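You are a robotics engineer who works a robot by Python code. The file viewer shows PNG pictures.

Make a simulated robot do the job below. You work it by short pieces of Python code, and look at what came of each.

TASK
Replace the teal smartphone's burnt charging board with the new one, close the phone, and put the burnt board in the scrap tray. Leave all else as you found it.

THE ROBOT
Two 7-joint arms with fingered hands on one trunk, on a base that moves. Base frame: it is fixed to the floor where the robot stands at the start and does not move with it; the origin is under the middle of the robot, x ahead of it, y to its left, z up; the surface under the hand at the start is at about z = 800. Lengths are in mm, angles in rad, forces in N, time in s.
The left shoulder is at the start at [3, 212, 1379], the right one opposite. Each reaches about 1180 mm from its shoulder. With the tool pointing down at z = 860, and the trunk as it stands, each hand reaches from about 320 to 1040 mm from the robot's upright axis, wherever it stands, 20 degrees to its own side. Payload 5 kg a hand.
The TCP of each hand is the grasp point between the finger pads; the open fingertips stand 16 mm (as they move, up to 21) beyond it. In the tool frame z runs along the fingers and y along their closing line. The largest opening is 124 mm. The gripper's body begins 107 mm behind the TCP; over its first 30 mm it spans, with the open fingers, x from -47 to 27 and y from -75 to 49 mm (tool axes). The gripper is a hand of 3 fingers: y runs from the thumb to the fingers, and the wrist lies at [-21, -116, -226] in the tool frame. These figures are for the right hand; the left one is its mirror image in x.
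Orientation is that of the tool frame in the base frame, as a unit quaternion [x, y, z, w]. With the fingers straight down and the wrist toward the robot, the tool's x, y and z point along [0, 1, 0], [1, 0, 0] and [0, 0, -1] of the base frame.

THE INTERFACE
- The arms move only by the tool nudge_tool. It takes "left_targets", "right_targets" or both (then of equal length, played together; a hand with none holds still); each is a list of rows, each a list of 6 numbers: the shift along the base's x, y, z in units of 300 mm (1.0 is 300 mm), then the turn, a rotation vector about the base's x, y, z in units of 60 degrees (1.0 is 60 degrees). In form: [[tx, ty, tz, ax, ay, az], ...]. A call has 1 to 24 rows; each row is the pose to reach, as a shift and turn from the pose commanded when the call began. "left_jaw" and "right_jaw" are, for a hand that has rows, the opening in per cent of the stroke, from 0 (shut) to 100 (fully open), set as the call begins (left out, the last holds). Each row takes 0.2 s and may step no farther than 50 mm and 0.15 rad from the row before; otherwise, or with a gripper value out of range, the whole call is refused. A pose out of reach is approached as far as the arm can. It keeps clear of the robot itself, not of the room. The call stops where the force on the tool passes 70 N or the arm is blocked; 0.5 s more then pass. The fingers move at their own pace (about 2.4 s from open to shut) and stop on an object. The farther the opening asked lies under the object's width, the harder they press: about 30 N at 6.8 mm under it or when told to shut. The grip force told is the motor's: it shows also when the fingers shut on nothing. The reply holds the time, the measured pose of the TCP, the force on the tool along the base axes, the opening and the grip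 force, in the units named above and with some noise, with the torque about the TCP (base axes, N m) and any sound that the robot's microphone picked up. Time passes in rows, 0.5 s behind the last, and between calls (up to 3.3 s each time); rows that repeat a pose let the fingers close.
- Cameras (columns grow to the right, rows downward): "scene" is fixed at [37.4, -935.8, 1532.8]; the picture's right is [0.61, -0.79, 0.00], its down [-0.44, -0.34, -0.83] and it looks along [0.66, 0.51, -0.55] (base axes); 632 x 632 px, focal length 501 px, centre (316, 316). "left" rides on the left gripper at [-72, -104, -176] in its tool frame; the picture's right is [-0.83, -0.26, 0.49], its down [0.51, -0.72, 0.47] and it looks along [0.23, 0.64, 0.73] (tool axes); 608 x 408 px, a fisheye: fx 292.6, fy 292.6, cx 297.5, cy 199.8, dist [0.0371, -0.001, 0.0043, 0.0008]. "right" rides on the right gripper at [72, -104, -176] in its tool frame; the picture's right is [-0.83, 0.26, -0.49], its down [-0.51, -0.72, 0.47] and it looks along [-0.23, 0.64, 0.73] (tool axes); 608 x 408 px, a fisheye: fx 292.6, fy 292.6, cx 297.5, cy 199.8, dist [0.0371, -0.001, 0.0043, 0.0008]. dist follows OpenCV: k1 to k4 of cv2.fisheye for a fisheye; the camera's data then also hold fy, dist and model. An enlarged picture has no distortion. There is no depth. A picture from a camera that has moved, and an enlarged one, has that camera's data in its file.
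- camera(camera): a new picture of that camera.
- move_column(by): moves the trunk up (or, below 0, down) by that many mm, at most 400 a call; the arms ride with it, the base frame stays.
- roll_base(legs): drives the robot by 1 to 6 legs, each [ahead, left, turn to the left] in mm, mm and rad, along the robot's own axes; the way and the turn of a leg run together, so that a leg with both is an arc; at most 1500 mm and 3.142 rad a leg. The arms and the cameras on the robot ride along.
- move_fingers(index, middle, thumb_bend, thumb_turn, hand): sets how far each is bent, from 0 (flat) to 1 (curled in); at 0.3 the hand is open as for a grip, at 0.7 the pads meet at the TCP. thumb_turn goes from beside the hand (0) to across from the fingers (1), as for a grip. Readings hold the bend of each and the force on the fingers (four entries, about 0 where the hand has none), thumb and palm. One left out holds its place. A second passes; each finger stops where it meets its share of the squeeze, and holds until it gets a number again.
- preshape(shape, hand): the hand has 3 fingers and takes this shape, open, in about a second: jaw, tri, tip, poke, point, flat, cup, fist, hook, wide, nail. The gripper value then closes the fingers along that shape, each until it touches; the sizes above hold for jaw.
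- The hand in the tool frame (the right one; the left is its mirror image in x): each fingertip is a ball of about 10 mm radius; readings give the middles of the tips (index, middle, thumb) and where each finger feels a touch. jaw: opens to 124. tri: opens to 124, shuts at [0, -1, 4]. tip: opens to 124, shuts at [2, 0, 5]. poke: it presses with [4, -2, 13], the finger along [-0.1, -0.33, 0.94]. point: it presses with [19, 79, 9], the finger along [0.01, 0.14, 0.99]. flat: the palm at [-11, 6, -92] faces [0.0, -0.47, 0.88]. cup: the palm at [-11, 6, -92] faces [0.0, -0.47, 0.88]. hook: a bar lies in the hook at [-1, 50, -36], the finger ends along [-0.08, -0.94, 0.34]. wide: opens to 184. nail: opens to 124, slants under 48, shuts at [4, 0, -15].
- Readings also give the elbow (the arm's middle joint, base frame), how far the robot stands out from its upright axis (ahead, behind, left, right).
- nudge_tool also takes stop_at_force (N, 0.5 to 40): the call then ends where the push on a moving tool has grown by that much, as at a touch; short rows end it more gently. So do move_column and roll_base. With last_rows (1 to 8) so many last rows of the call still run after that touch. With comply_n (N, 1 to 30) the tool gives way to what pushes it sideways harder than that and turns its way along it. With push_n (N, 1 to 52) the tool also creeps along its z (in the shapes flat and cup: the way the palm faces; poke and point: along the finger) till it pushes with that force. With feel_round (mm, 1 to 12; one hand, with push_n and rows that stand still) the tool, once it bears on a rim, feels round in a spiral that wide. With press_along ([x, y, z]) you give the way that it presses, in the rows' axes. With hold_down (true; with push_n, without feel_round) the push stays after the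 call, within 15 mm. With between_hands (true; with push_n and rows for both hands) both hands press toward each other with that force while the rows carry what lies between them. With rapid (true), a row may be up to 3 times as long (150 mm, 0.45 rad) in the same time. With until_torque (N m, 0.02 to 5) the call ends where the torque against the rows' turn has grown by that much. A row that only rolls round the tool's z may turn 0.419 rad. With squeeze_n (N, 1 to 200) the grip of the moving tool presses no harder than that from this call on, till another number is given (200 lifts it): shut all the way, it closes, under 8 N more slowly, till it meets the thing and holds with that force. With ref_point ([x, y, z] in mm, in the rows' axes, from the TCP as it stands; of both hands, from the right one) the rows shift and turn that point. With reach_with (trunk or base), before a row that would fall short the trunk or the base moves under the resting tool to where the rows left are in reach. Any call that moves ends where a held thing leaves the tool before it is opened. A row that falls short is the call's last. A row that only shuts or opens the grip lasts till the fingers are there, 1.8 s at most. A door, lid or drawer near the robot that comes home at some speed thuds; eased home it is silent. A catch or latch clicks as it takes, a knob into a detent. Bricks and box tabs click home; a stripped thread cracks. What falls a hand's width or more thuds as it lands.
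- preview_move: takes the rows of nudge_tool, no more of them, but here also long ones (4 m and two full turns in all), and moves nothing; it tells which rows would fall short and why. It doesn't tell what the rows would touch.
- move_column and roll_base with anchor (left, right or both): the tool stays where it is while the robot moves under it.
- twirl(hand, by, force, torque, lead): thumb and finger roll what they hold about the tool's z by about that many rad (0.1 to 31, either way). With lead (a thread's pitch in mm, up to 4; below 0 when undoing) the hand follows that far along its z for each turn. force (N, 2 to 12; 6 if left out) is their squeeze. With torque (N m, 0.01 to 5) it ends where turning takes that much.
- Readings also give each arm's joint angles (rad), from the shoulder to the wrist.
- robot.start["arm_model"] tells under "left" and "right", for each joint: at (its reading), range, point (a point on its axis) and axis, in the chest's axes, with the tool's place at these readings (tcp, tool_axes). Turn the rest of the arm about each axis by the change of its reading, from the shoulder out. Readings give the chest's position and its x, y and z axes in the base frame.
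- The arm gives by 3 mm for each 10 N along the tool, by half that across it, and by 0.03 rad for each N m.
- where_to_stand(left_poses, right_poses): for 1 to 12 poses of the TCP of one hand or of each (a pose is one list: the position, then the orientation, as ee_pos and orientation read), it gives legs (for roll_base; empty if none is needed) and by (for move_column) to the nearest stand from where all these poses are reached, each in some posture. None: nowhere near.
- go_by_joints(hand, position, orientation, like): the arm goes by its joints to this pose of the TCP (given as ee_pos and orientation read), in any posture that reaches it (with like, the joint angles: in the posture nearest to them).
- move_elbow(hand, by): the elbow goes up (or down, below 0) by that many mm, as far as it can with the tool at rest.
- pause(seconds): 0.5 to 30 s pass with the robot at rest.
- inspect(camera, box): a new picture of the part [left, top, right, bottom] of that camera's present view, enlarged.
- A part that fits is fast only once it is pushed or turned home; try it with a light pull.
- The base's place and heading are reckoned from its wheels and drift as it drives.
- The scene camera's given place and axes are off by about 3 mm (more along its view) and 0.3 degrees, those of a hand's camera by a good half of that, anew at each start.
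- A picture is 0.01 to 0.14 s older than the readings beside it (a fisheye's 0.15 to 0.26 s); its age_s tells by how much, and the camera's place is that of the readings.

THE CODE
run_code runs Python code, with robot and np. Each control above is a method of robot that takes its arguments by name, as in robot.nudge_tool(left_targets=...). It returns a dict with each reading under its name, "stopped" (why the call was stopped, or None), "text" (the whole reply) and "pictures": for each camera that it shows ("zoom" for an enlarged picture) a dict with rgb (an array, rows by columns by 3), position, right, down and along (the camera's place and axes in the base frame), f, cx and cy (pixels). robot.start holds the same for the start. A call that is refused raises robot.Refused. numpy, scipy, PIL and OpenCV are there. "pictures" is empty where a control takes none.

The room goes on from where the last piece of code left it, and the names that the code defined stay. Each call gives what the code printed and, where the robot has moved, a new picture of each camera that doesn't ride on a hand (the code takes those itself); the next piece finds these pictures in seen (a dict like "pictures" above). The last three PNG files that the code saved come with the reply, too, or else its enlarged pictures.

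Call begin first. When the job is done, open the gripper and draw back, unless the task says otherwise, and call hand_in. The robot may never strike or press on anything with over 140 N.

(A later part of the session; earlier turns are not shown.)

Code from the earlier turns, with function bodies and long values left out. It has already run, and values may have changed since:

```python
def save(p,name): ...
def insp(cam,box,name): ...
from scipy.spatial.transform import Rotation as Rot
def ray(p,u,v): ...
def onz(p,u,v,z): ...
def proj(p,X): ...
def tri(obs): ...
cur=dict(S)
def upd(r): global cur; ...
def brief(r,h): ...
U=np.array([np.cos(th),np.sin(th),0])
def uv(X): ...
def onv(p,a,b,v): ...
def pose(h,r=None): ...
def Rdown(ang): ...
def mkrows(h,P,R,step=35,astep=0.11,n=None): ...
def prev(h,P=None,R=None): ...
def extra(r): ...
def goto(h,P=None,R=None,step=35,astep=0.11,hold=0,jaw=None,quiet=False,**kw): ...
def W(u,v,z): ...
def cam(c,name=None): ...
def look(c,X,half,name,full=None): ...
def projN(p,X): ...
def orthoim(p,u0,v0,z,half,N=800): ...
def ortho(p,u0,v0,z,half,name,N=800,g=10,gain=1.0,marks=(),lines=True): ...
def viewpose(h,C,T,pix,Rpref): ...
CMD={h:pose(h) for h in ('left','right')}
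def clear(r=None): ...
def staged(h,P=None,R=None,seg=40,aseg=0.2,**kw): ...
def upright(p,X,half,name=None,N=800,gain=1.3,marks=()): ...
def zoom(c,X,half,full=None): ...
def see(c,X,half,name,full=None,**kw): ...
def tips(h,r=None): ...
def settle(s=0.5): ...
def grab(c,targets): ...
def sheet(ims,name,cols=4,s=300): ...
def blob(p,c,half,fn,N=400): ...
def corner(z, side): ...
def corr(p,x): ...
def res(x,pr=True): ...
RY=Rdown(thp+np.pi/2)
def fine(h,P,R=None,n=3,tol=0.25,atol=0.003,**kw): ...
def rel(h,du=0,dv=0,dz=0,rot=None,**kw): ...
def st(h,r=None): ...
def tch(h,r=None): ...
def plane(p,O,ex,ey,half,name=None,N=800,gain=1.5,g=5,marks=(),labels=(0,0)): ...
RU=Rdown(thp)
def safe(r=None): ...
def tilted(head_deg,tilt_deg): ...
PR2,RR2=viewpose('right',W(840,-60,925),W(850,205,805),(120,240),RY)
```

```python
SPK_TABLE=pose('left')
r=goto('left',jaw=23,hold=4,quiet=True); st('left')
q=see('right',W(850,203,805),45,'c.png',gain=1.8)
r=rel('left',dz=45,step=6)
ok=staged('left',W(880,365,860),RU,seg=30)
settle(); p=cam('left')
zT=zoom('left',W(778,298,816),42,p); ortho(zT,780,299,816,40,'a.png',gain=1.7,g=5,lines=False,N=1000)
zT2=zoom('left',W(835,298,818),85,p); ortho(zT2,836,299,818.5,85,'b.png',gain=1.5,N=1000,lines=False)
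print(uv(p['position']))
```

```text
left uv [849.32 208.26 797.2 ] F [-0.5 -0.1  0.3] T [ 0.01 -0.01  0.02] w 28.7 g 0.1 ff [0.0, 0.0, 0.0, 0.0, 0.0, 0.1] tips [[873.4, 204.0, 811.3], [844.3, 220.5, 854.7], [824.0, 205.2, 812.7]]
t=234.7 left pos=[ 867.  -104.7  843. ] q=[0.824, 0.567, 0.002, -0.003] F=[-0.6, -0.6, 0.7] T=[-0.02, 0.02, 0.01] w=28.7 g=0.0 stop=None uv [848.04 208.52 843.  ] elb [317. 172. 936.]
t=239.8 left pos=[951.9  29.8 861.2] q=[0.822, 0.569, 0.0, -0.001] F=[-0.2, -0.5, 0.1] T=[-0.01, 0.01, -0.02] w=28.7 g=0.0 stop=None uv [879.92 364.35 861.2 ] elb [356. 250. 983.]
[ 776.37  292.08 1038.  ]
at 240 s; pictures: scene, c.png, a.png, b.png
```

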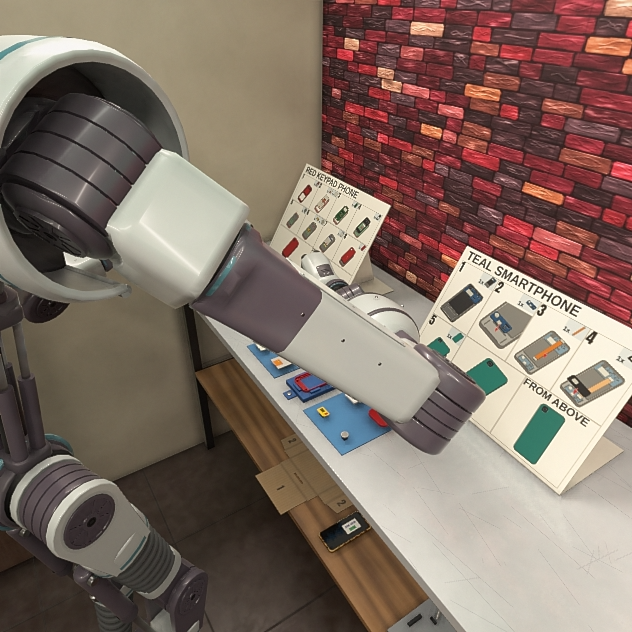

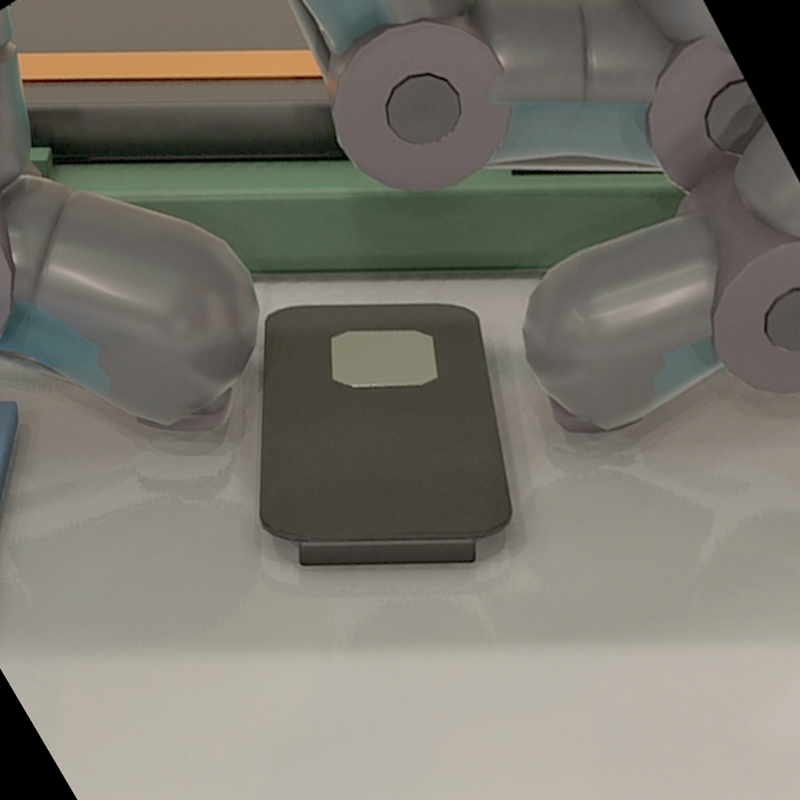

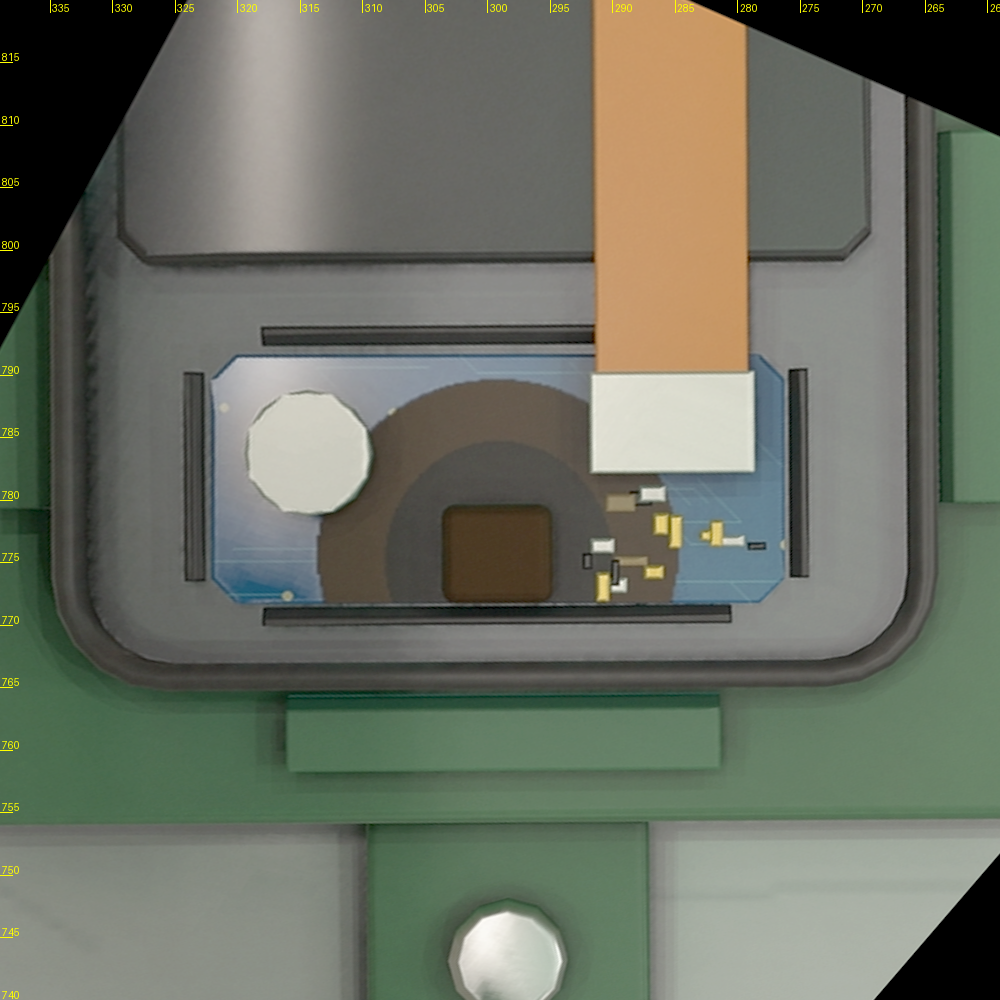

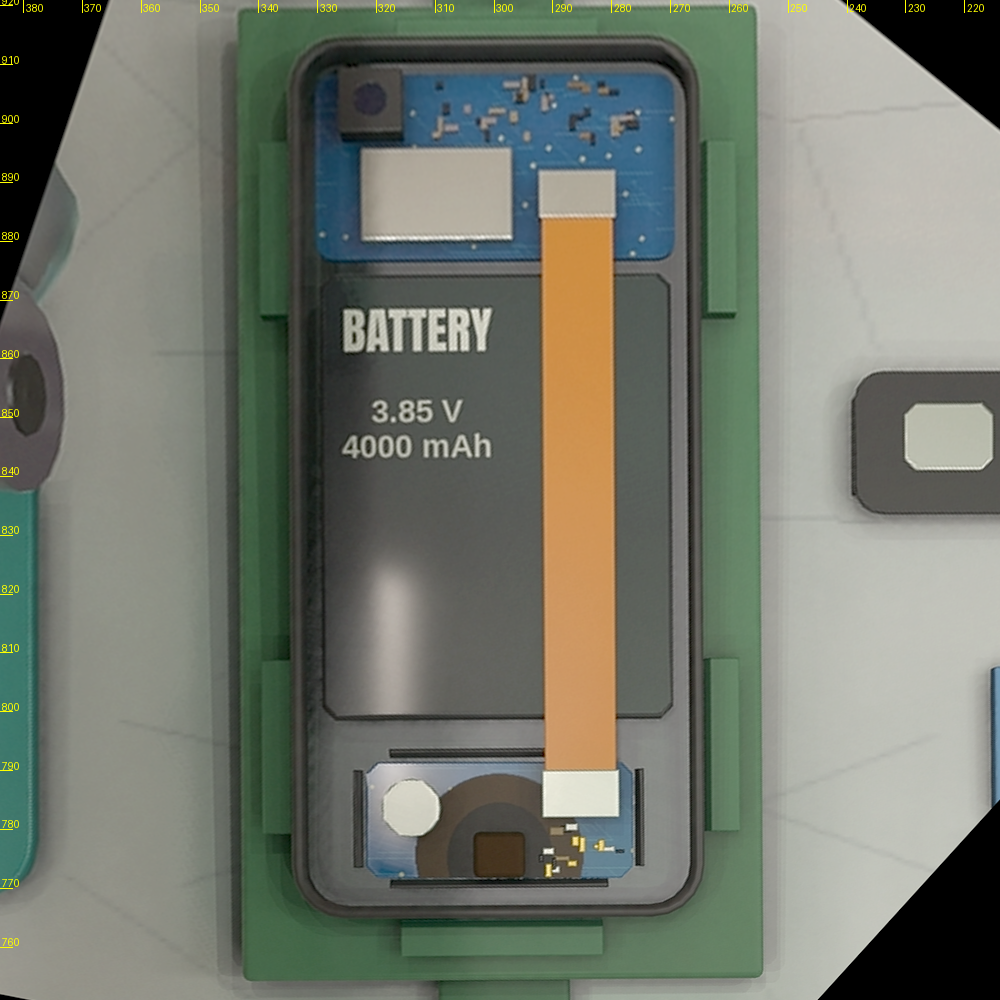

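```python
REF_TOP_board=zT; REF_TOP_flex=zT2; TOPPOSE_L=(W(880,365,860),RU)
r=rel('left',dz=25,step=10,quiet=True)
r=upd(robot.preshape(shape='poke',hand='left')); print(r['left_fingertips'])
PKL=np.array([-4,-2,13.]); RHL=tilted(5,42); PHL=W(803,316,817.6)-RHL.apply(PKL)
for nm,t in dict(tcp=[0,0,0],wrist=[21,-116,-226],cam=[-72,-104,-176],kn=[-4,52,-60],th=[0,-69,-100]).items(): print(nm,uv(PHL+RHL.apply(t)))
prev('left',PHL+W(0,0,25),RHL)
def stagedL(P,R,seg=20,aseg=0.1):
    for k in range(4):
        if staged('left',P,R,seg=seg,aseg=aseg): return True
        if cur['stopped']: return False
        r=upd(robot.move_elbow(hand='left',by=-25)); extra(r); print('elbow',uv(r['left_elbow']),clear())
        if clear()[0]<150: return False
    return False
ok=stagedL(PHL+W(0,0,25),RHL); print(ok,clear())
p=cam('left','a.png'); p=cam('right','b.png')
```

```text
[[-4.5, 5.5, 5.1], [13.9, -3.2, -49.3], [-13.2, -1.6, -48.1]]
tcp [795.47 319.37 828.6 ]
wrist [557.12 320.01 918.93]
cam [607.28 230.97 889.8 ]
kn [794.32 315.26 907.98]
th [677.71 309.27 856.74]
every row is in reach
left fingertips at the last pose, as now bent (base frame): [[862.0, 12.0, 854.0], [825.0, 40.0, 889.0], [821.0, 14.0, 890.0]]
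t=250.0 left pos=[856.3  17.3 854.8] q=[0.743, 0.565, 0.216, 0.286] F=[0.0, 0.2, -0.1] T=[0.01, -0.04, 0.04] w=0.0 g=0.1 stop=None uv [794.91 318.86 854.8 ] elb [141. 162. 934.]
True (np.float64(208.13964294335508), np.float64(383.13964294335506))
at 250 s; pictures: scene, a.png, b.png
```

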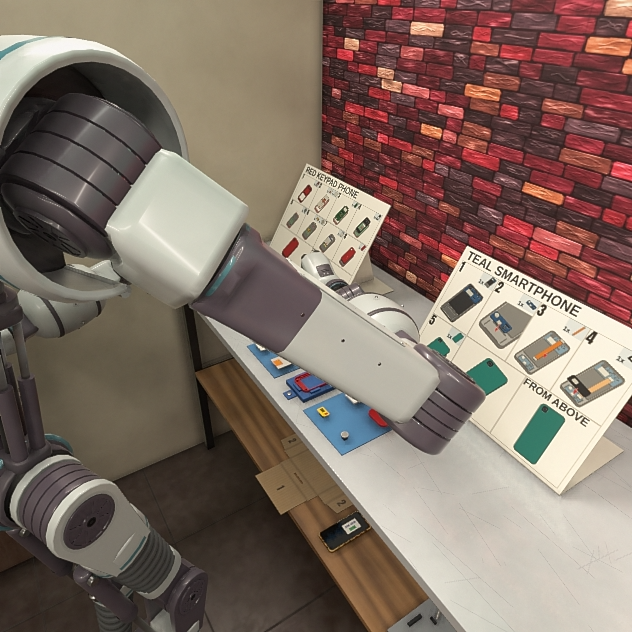

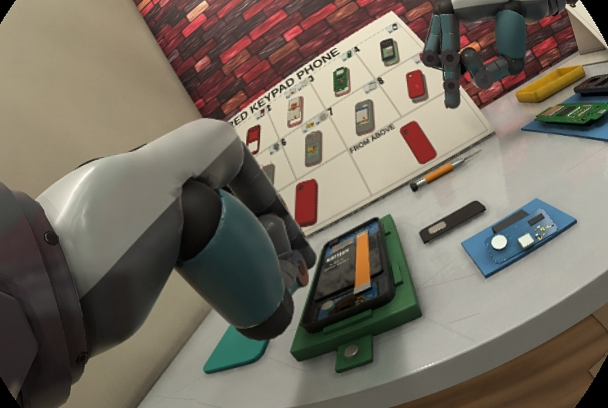

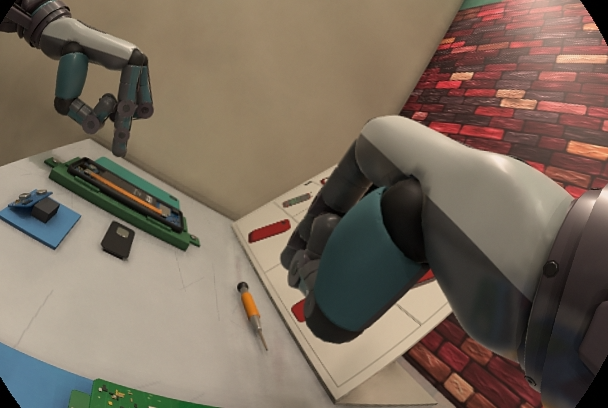

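```python
print(uv(onv(p,153,112,335)),uv(onv(p,148,60,325)))
r=rel('left',du=1.5,dz=-18,step=5,quiet=True)
r=rel('left',dz=-12,step=1.5,stop_at_force=2); st('left'); tch('left')
r=goto('left',hold=8,push_n=10,press_along=[0,0,-1],hold_down=True); st('left'); tch('left')
r=rel('right',dz=25,du=-20,step=10,quiet=True)
r=upd(robot.preshape(shape='nail',hand='right'))
r=goto('right',jaw=10,hold=6,squeeze_n=5,quiet=True)
ok=staged('right',W(875,260,880),RY,seg=35,aseg=0.15)
prev('right',W(852,286,815),RY)
st('right'); st('left')
p=cam('left','a.png'); p=cam('right','b.png')
```

```text
[810.56 335.   912.57] [769.33 325.   962.74]
t=253.3 left pos=[857.3  17.1 828.5] q=[0.743, 0.565, 0.216, 0.286] F=[-0.7, 0.4, 1.6] T=[0.02, 0.01, 0.0] w=0.0 g=0.0 stop=stopped in row 8 (left hand): the force on the tool changed by as much as was asked; the commanded pose now lies on the row's line, as far along as the tool got uv [795.91 319.03 828.5 ] elb [139. 177. 941.]
   >> stopped in row 8 (left hand): the force on the tool changed by as much as was asked; the commanded pose now lies on the row's line, as far along as the tool got
left uv [795.91 319.03 828.5 ] F [-0.8  0.1  1.6] T [0.02 0.02 0.  ] w 0.0 g 0.0 ff [1.4, 0.1, 0.0, 0.0, 0.0, 0.1] tips [[800.3, 316.0, 826.0], [754.1, 328.1, 867.7], [760.3, 308.5, 863.8]]
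  touch [[799.8, 315.1, 818.3], None, None] meanF None
t=255.3 left pos=[856.8  17.5 828. ] q=[0.742, 0.565, 0.217, 0.287] F=[-1.0, -1.2, 11.3] T=[-0.04, 0.02, -0.02] w=0.0 g=0.2 stop=None uv [795.3  319.23 828.  ] elb [138. 181. 942.]
left uv [795.3  319.23 828.  ] F [-0.5 -1.5 11.3] T [-0.04  0.   -0.02] w 0.0 g 0.2 ff [10.2, 0.0, 0.0, 0.0, 0.0, 0.0] tips [[799.1, 315.7, 826.7], [753.3, 328.2, 867.1], [759.6, 308.6, 863.2]]
  touch [[798.4, 315.4, 819.5], None, None] meanF [-1.03 -0.96  8.36]
t=268.5 right pos=[911.  -63.1 874.5] q=[0.184, 0.983, -0.003, -0.002] F=[-0.9, 0.1, 0.0] T=[-0.02, 0.02, 0.03] w=12.0 g=0.0 stop=None uv [874.49 262.99 874.5 ] elb [ 877. -278. 1216.]
every row is in reach
right fingertips at the last pose, as now bent (base frame): [[899.0, -15.0, 824.0], [910.0, -40.0, 866.0], [890.0, -47.0, 827.0]]
right uv [874.49 262.99 874.5 ] F [-0.9 -0.2  0. ] T [-0.03  0.01  0.03] w 12.0 g 0.0 ff [0.0, 0.0, 0.0, 0.0, 0.0, 0.0] tips [[868.6, 278.8, 889.3], [887.7, 259.5, 930.4], [870.6, 246.1, 891.5]]
left uv [797.04 318.6  826.9 ] F [ 1.4  0.5 11. ] T [-0.09 -0.11  0.03] w 0.0 g 0.1 ff [10.3, 0.0, 0.1, 0.0, 0.0, 0.0] tips [[800.5, 313.9, 824.5], [755.1, 327.6, 866.0], [761.4, 308.0, 862.1]]
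at 269 s; pictures: scene, a.png, b.png
```

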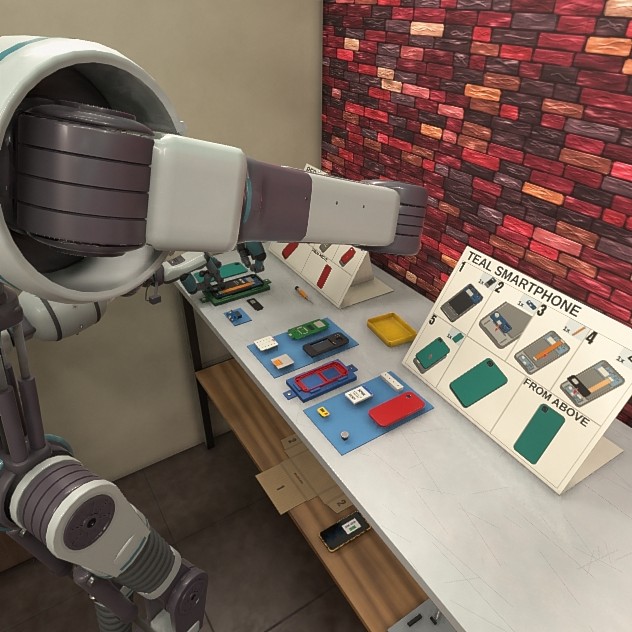

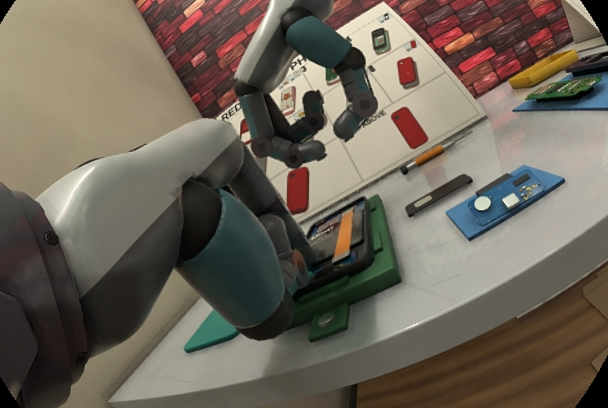

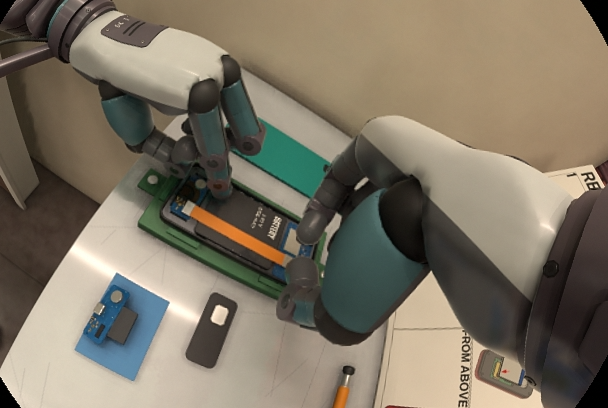

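```python
prev('right',W(844,285,824),RY)
r=goto('right',W(850,283,840),RY,step=10,quiet=True)
r=goto('right',W(844,285,824),RY,step=4,hold=1); settle(); st('right'); st('left')
q=see('left',W(840,285,822),30,'a.png',gain=1.6); q=see('right',W(838,285,820),40,'b.png',gain=1.6)
```

```text
every row is in reach
right fingertips at the last pose, as now bent (base frame): [[891.0, -13.0, 833.0], [902.0, -38.0, 875.0], [882.0, -45.0, 836.0]]
t=271.9 right pos=[891.6 -31.1 819. ] q=[0.184, 0.983, -0.003, -0.002] F=[0.7, 0.0, -0.3] T=[-0.01, -0.03, -0.02] w=12.0 g=0.0 stop=None uv [845.03 286.07 819.  ] elb [ 858. -248. 1184.]
right uv [845.09 286.19 819.3 ] F [-0.2 -0.2  0.4] T [0.02 0.03 0.  ] w 12.0 g 0.0 ff [0.0, 0.0, 0.1, 0.0, 0.0, 0.1] tips [[839.1, 302.0, 834.1], [858.2, 282.7, 875.2], [841.2, 269.3, 836.3]]
left uv [796.1 319.1 828.6] F [-0.4 -0.5 10.2] T [-0.06 -0.01 -0.02] w 0.0 g 0.1 ff [10.4, 0.0, 0.0, 0.0, 0.0, 0.1] tips [[800.0, 315.4, 826.6], [754.2, 328.1, 867.7], [760.4, 308.5, 863.8]]
at 272 s; pictures: scene, a.png, b.png
```

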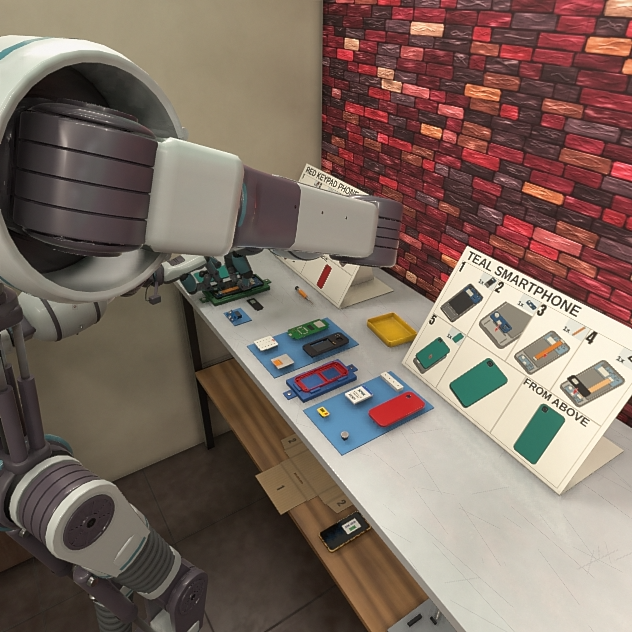

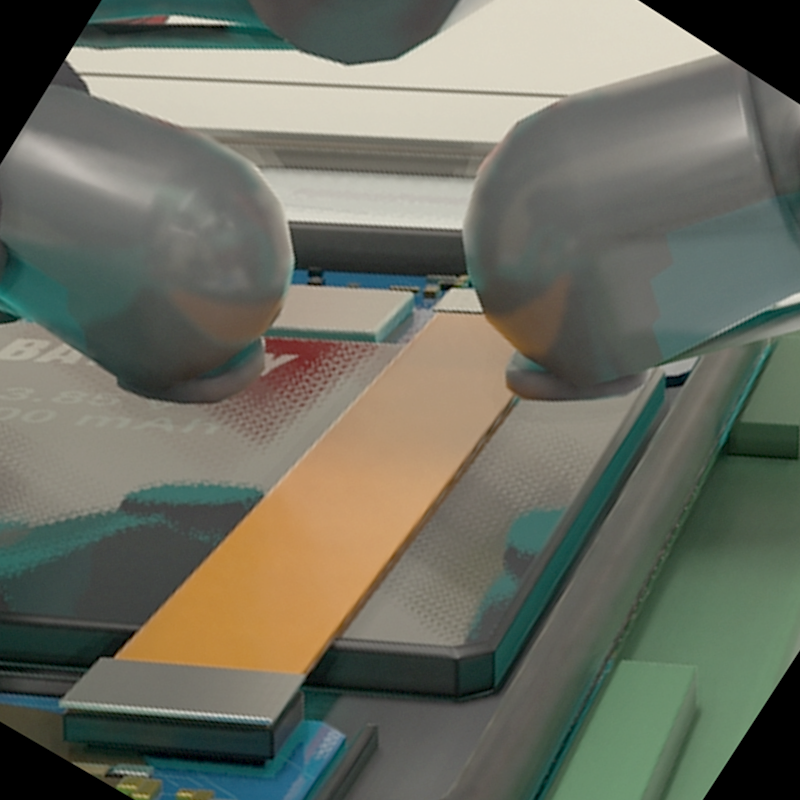

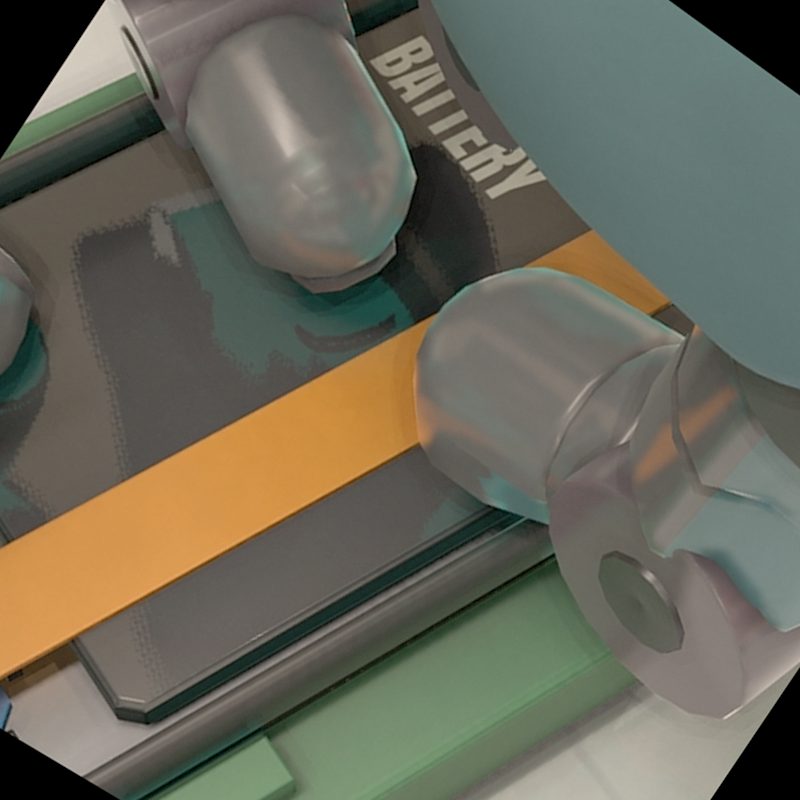

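```python
CMD['right']=pose('right')
r=rel('right',dv=0.6,dz=-6,step=1,stop_at_force=2); st('right'); tch('right')
r=goto('right',hold=5,push_n=3,quiet=True); st('right'); tch('right')
q=see('left',W(840,285,820),30,'a.png',gain=1.6)
r=goto('right',jaw=0,hold=9,push_n=3,squeeze_n=10,quiet=True); st('right'); tch('right'); st('left')
q=see('left',W(840,285,820),30,'b.png',gain=1.6); q=see('right',W(838,285,820),40,'c.png',gain=1.6)
```

```text
t=274.7 right pos=[890.2 -29.4 813.7] q=[0.184, 0.983, -0.003, -0.002] F=[-0.1, -0.4, -0.2] T=[-0.02, -0.02, 0.02] w=12.9 g=0.0 stop=stopped in row 7 (right hand): the force on the tool changed by as much as was asked; the commanded pose now lies on the row's line, as far along as the tool got uv [843.12 287.16 813.7 ] elb [ 855. -248. 1180.]
   >> stopped in row 7 (right hand): the force on the tool changed by as much as was asked; the commanded pose now lies on the row's line, as far along as the tool got
right uv [843.12 287.16 813.7 ] F [ 0.  -0.4 -0.2] T [-0.01 -0.03  0.02] w 12.9 g 0.0 ff [0.2, 0.0, 0.1, 0.0, 0.0, 0.0] tips [[838.5, 303.0, 828.8], [856.4, 283.7, 869.6], [839.2, 270.3, 830.7]]
  no touch meanF None
right uv [843.28 287.33 813.5 ] F [1.  2.5 3.2] T [-0.01  0.04 -0.05] w 12.9 g 0.0 ff [3.4, 0.0, 0.0, 0.1, 0.2, 0.0] tips [[838.6, 303.2, 828.6], [856.5, 283.9, 869.4], [839.4, 270.5, 830.5]]
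  touch [[832.7, 297.5, 818.8], None, None] meanF [0.88 0.58 2.88]
right uv [844.18 287.77 813.8 ] F [-0.3  4.5  4.5] T [-0.01  0.06 -0.05] w 0.3 g 4.9 ff [7.4, 0.0, 0.0, 0.0, 0.1, 0.1] tips [[838.2, 297.7, 828.3], [856.9, 284.5, 877.9], [841.2, 278.5, 830.3]]
  touch [[835.7, 293.1, 820.3], None, None] meanF [-0.3   2.45  2.52]
left uv [796.13 319.01 828.7 ] F [-0.6 -0.3  9.7] T [-0.08 -0.05  0.  ] w 0.0 g 0.0 ff [9.9, 0.0, 0.0, 0.1, 0.1, 0.1] tips [[800.1, 315.3, 826.7], [754.2, 328.0, 867.8], [760.5, 308.4, 863.9]]
at 279 s; pictures: scene, a.png, b.png, c.png
```

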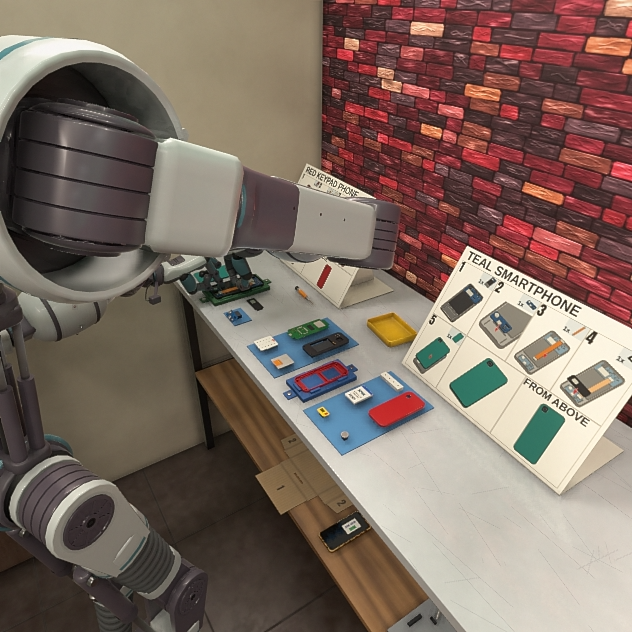

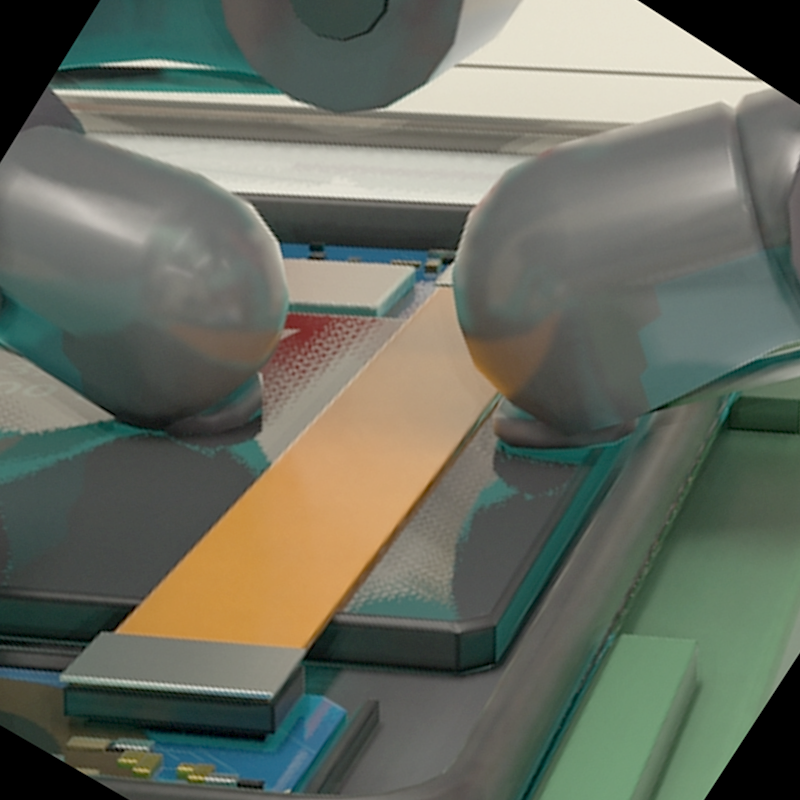

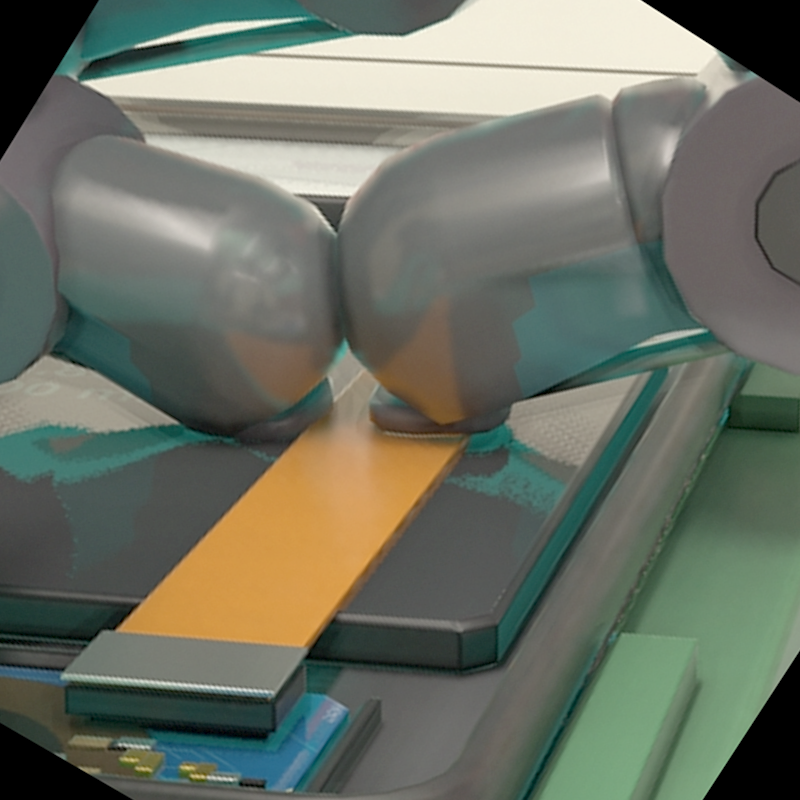

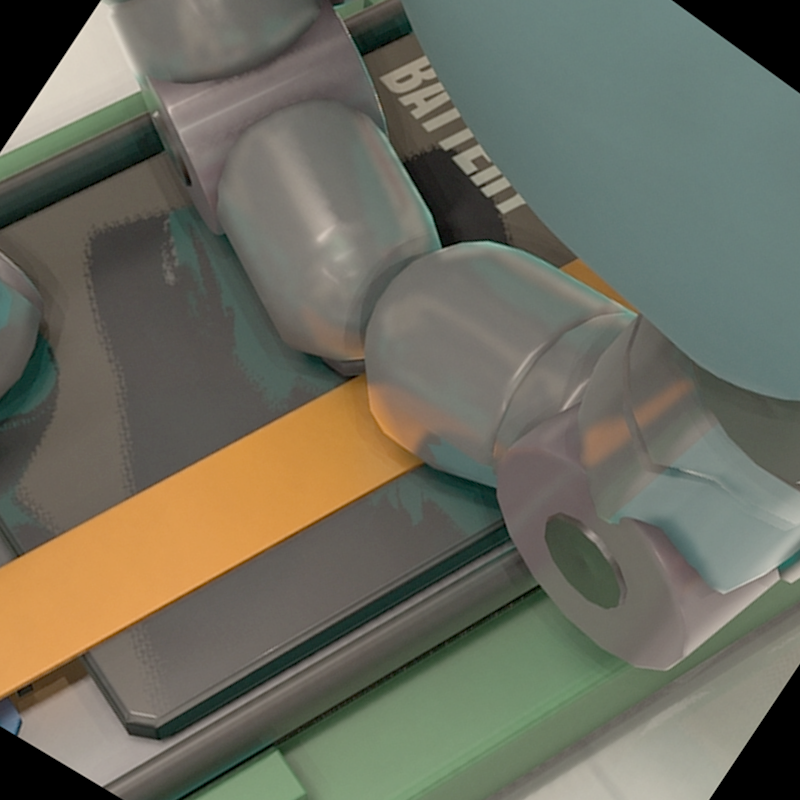

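```python
r=goto('right',jaw=10,hold=4,quiet=True,squeeze_n=5)
CMD['right']=pose('right')
r=rel('right',dz=4,step=2,quiet=True)
RYT=Rot.from_rotvec(U*np.radians(5))*RY
r=goto('right',CMD['right'][0]+W(0,0.3,0),RYT,astep=0.02,hold=1); st('right')
r=rel('right',dz=-7,step=1,stop_at_force=2); st('right'); tch('right')
r=goto('right',hold=5,push_n=4,quiet=True); st('right'); tch('right')
q=see('left',W(840,285,820),30,'a.png',gain=1.6)
```

```text
t=283.9 right pos=[891.3 -30.1 815.8] q=[0.179, 0.983, 0.04, 0.009] F=[-0.3, -0.2, -0.2] T=[0.02, -0.01, 0.0] w=13.4 g=0.0 stop=None uv [844.4 286.9 815.8] elb [ 858. -266. 1169.]
right uv [844.4 286.9 815.8] F [-0.2 -0.3 -0.2] T [ 0.02 -0.    0.  ] w 13.4 g 0.0 ff [0.0, 0.0, 0.0, 0.0, 0.1, 0.1] tips [[839.4, 302.0, 830.8], [857.9, 278.2, 872.5], [841.2, 268.2, 831.0]]
t=285.0 right pos=[892.  -28.6 815.2] q=[0.179, 0.983, 0.039, 0.009] F=[-0.5, -1.3, 2.1] T=[-0.04, 0.04, 0.01] w=12.9 g=0.0 stop=stopped in row 3 (right hand): the force on the tool changed by as much as was asked; the commanded pose now lies on the row's line, as far along as the tool got uv [844.53 288.55 815.2 ] elb [ 856. -265. 1172.]
   >> stopped in row 3 (right hand): the force on the tool changed by as much as was asked; the commanded pose now lies on the row's line, as far along as the tool got
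right uv [844.53 288.55 815.2 ] F [-0.  -1.4  2.1] T [-0.05  0.02  0.01] w 12.9 g 0.0 ff [0.0, 0.1, 0.0, 0.0, 1.3, 0.0] tips [[839.6, 303.7, 830.1], [858.0, 280.0, 871.9], [841.4, 270.2, 829.9]]
  touch [None, None, [841.2, 267.0, 820.3]] meanF None
right uv [843.98 288.02 815.2 ] F [0.9 0.9 4.5] T [-0.11  0.03 -0.02] w 13.0 g 0.1 ff [0.0, 0.1, 0.0, 0.0, 4.0, 0.0] tips [[839.0, 303.2, 830.1], [857.4, 279.7, 872.0], [841.1, 269.5, 830.8]]
  touch [None, None, [842.1, 266.5, 820.1]] meanF [0.26 0.38 3.31]
at 286 s; pictures: scene, a.png
```

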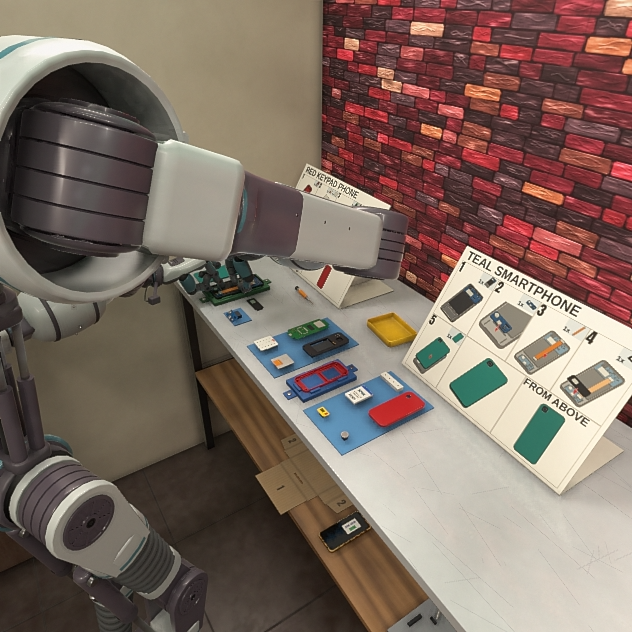

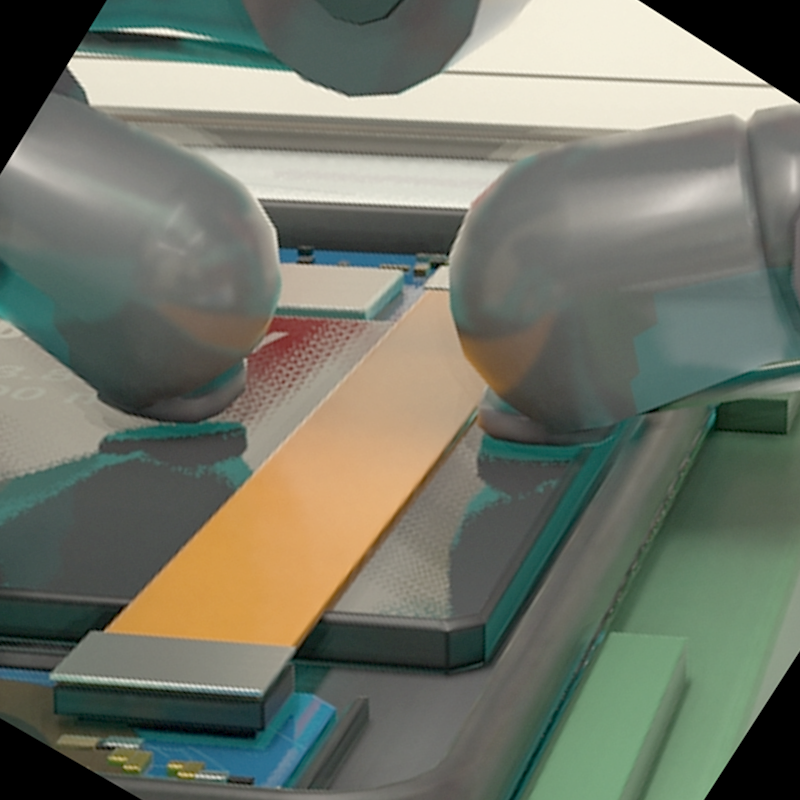

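```python
CMD['right']=pose('right')
r=rel('right',dv=1.8,rot=(-np.radians(2),0,0),step=0.4,astep=0.008,hold=4,push_n=4); st('right'); tch('right')
q=see('left',W(840,285,820),25,'a.png',gain=1.6)
```

```text
t=288.6 right pos=[893.3 -28.5 814.4] q=[0.181, 0.983, 0.024, 0.003] F=[-0.6, -1.1, 2.8] T=[-0.05, 0.03, 0.02] w=13.0 g=0.1 stop=None uv [845.71 289.1  814.4 ] elb [ 853. -258. 1172.]
right uv [845.71 289.1  814.4 ] F [-0.2 -1.2  2.8] T [-0.06  0.01  0.02] w 13.0 g 0.1 ff [0.0, 0.0, 0.0, 0.1, 2.1, 0.0] tips [[840.9, 304.7, 828.9], [859.5, 282.3, 871.3], [842.3, 270.5, 829.5]]
  touch [None, None, [842.4, 265.8, 821.1]] meanF [0.22 0.21 3.75]
at 289 s; pictures: scene, a.png
```

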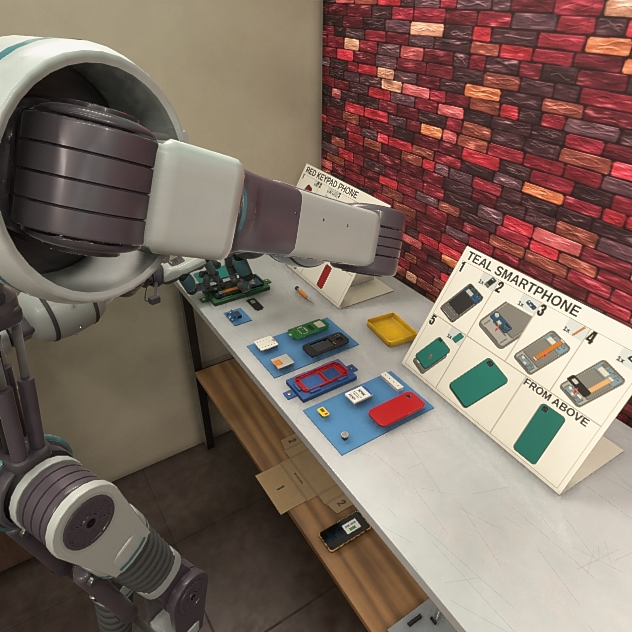

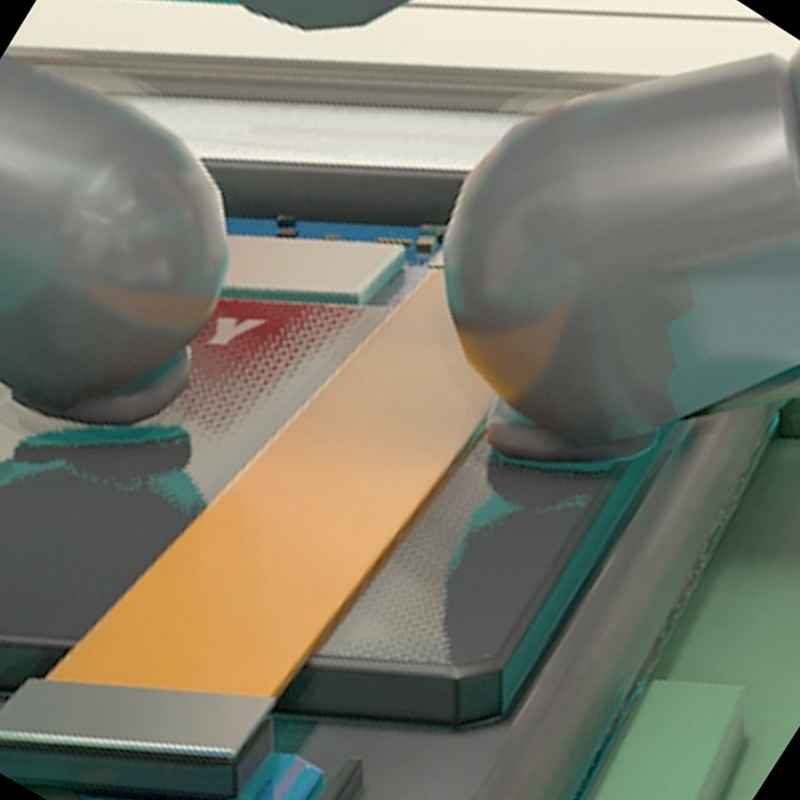

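```python
r=rel('right',dv=1.3,rot=(-np.radians(0.5),0,0),step=0.4,hold=4,push_n=5); st('right'); tch('right')
q=see('left',W(840,285,820),25,'a.png',gain=1.6)
r=goto('right',jaw=0,hold=10,push_n=5,squeeze_n=7,quiet=True); st('right'); tch('right'); st('left')
q=see('left',W(840,285,820),25,'b.png',gain=1.6)
```

```text
t=290.5 right pos=[892.9 -26.  814.9] q=[0.181, 0.983, 0.02, 0.004] F=[-0.4, -1.5, 4.8] T=[-0.05, 0.0, 0.0] w=13.0 g=0.1 stop=None uv [844.45 291.3  814.9 ] elb [ 856. -255. 1173.]
right uv [844.45 291.3  814.9 ] F [ 0.2 -1.5  4.8] T [-0.05 -0.02  0.  ] w 13.0 g 0.1 ff [0.0, 0.0, 0.0, 0.0, 5.7, 0.0] tips [[839.6, 306.9, 830.4], [858.1, 284.9, 871.9], [841.0, 272.8, 830.2]]
  touch [None, None, [846.2, 280.3, 820.5]] meanF [-0.07 -1.4   4.96]
right uv [843.98 291.12 812.8 ] F [0.3 1.5 6.6] T [-0.03  0.05  0.01] w 0.2 g 4.8 ff [8.5, 0.0, 0.1, 0.0, 0.1, 0.0] tips [[837.2, 296.1, 828.1], [857.0, 284.0, 878.6], [841.4, 281.0, 829.5]]
  touch [[836.8, 289.5, 822.5], None, None] meanF [0.38 0.33 4.46]
left uv [795.2  319.51 826.7 ] F [-3.7 -0.4  9.3] T [-0.02 -0.02 -0.03] w 0.0 g 0.1 ff [9.8, 0.0, 0.0, 0.1, 0.0, 0.0] tips [[801.4, 315.9, 824.2], [753.3, 328.5, 865.8], [759.5, 308.3, 861.5]]
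at 293 s; pictures: scene, a.png, b.png
```

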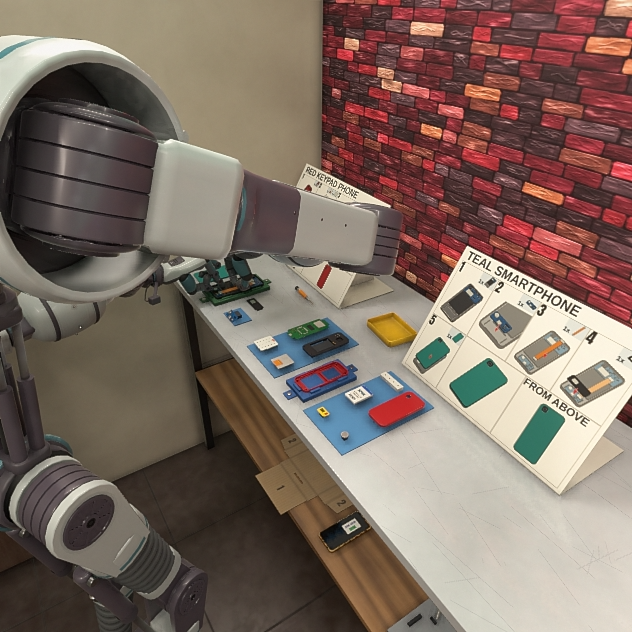

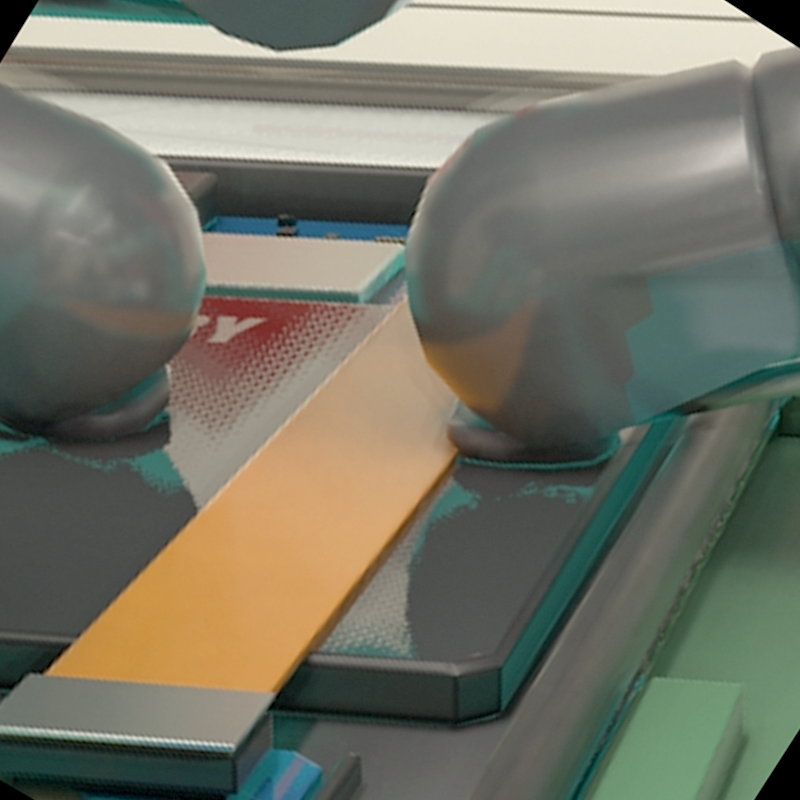

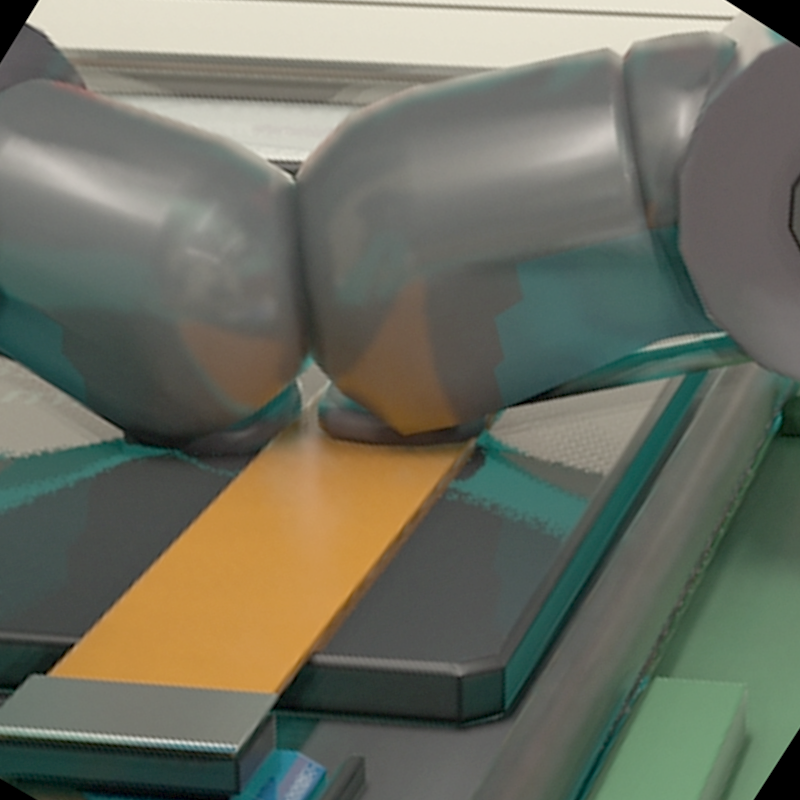

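```python
CMD['right']=pose('right')
r=rel('right',dz=5,step=2,quiet=True,jaw=8,squeeze_n=5,hold=4); st('right')
print(uv(pose('right')[1].apply([0,1,0])))
r=rel('right',dv=-3.2,step=1,hold=1,quiet=True); settle(); st('right')
q=see('left',W(840,285,820),25,'a.png',gain=1.6)
```

```text
right uv [843.15 290.49 815.3 ] F [-0.3 -0.1 -0.2] T [ 0.02 -0.   -0.03] w 9.7 g 0.0 ff [0.0, 0.1, 0.1, 0.1, 0.0, 0.0] tips [[837.5, 304.9, 829.5], [855.5, 283.6, 872.0], [840.5, 273.9, 831.6]]
[0.   1.   0.04]
right uv [844.13 287.33 815.7 ] F [ 0.1 -0.3  0.3] T [-0.   -0.02 -0.02] w 9.5 g 0.0 ff [0.0, 0.1, 0.1, 0.1, 0.1, 0.0] tips [[838.5, 301.8, 829.9], [856.5, 280.3, 872.3], [841.5, 270.7, 832.0]]
at 296 s; pictures: scene, a.png
```

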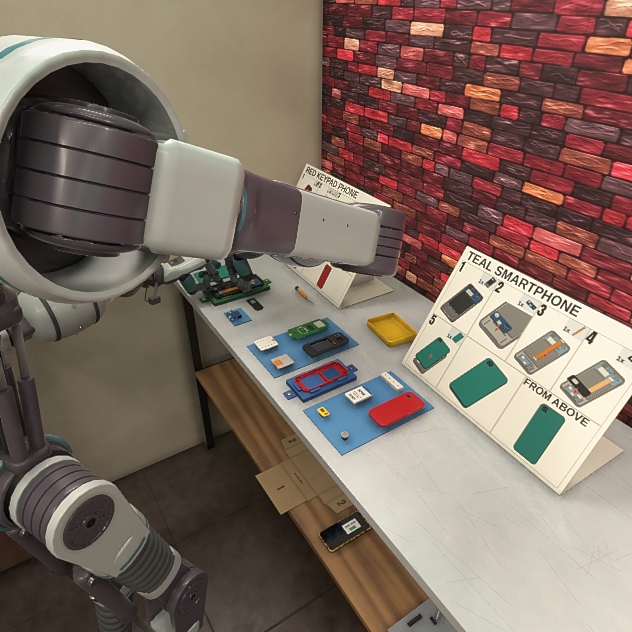

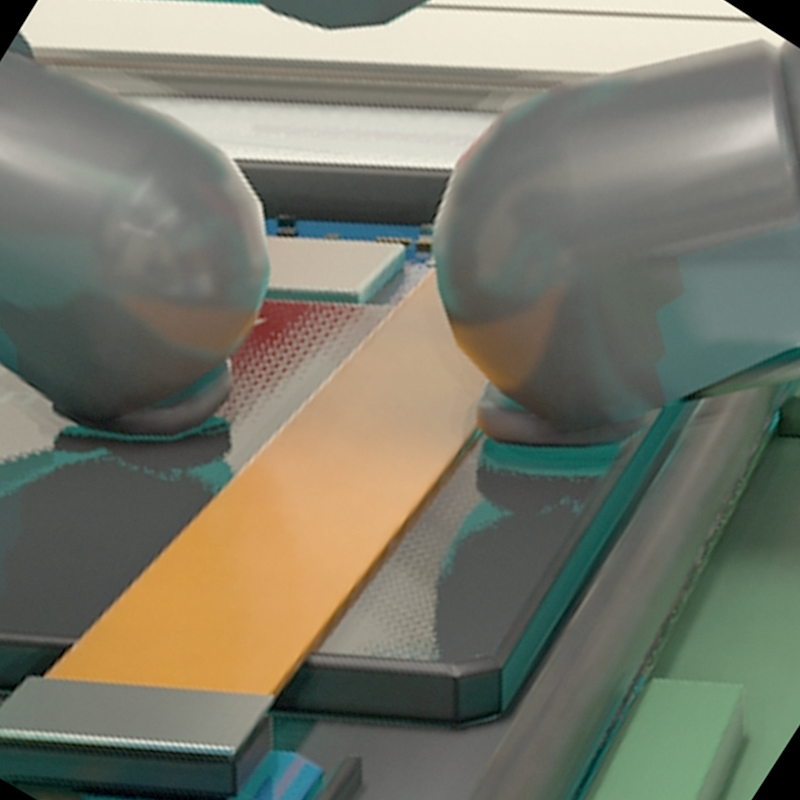

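```python
r=rel('right',rot=(np.radians(0.8),0,0),hold=7,push_n=8); st('right'); tch('right')
q=see('left',W(840,285,820),25,'a.png',gain=1.6)
```

```text
t=298.0 right pos=[890.9 -29.4 814.6] q=[0.18, 0.983, 0.024, 0.006] F=[0.8, -0.9, 8.0] T=[-0.09, 0.1, 0.06] w=10.1 g=0.2 stop=None uv [843.78 287.41 814.6 ] elb [ 855. -256. 1172.]
right uv [843.78 287.41 814.6 ] F [ 1.1 -0.6  8. ] T [-0.12  0.06  0.06] w 10.1 g 0.2 ff [2.1, 0.0, 0.0, 0.1, 6.4, 0.1] tips [[839.2, 301.6, 829.8], [855.9, 280.0, 871.2], [840.7, 271.5, 830.5]]
  touch [[832.5, 295.8, 819.2], None, [842.1, 265.8, 822.1]] meanF [ 1.04 -0.14  8.04]
at 298 s; pictures: scene, a.png
```

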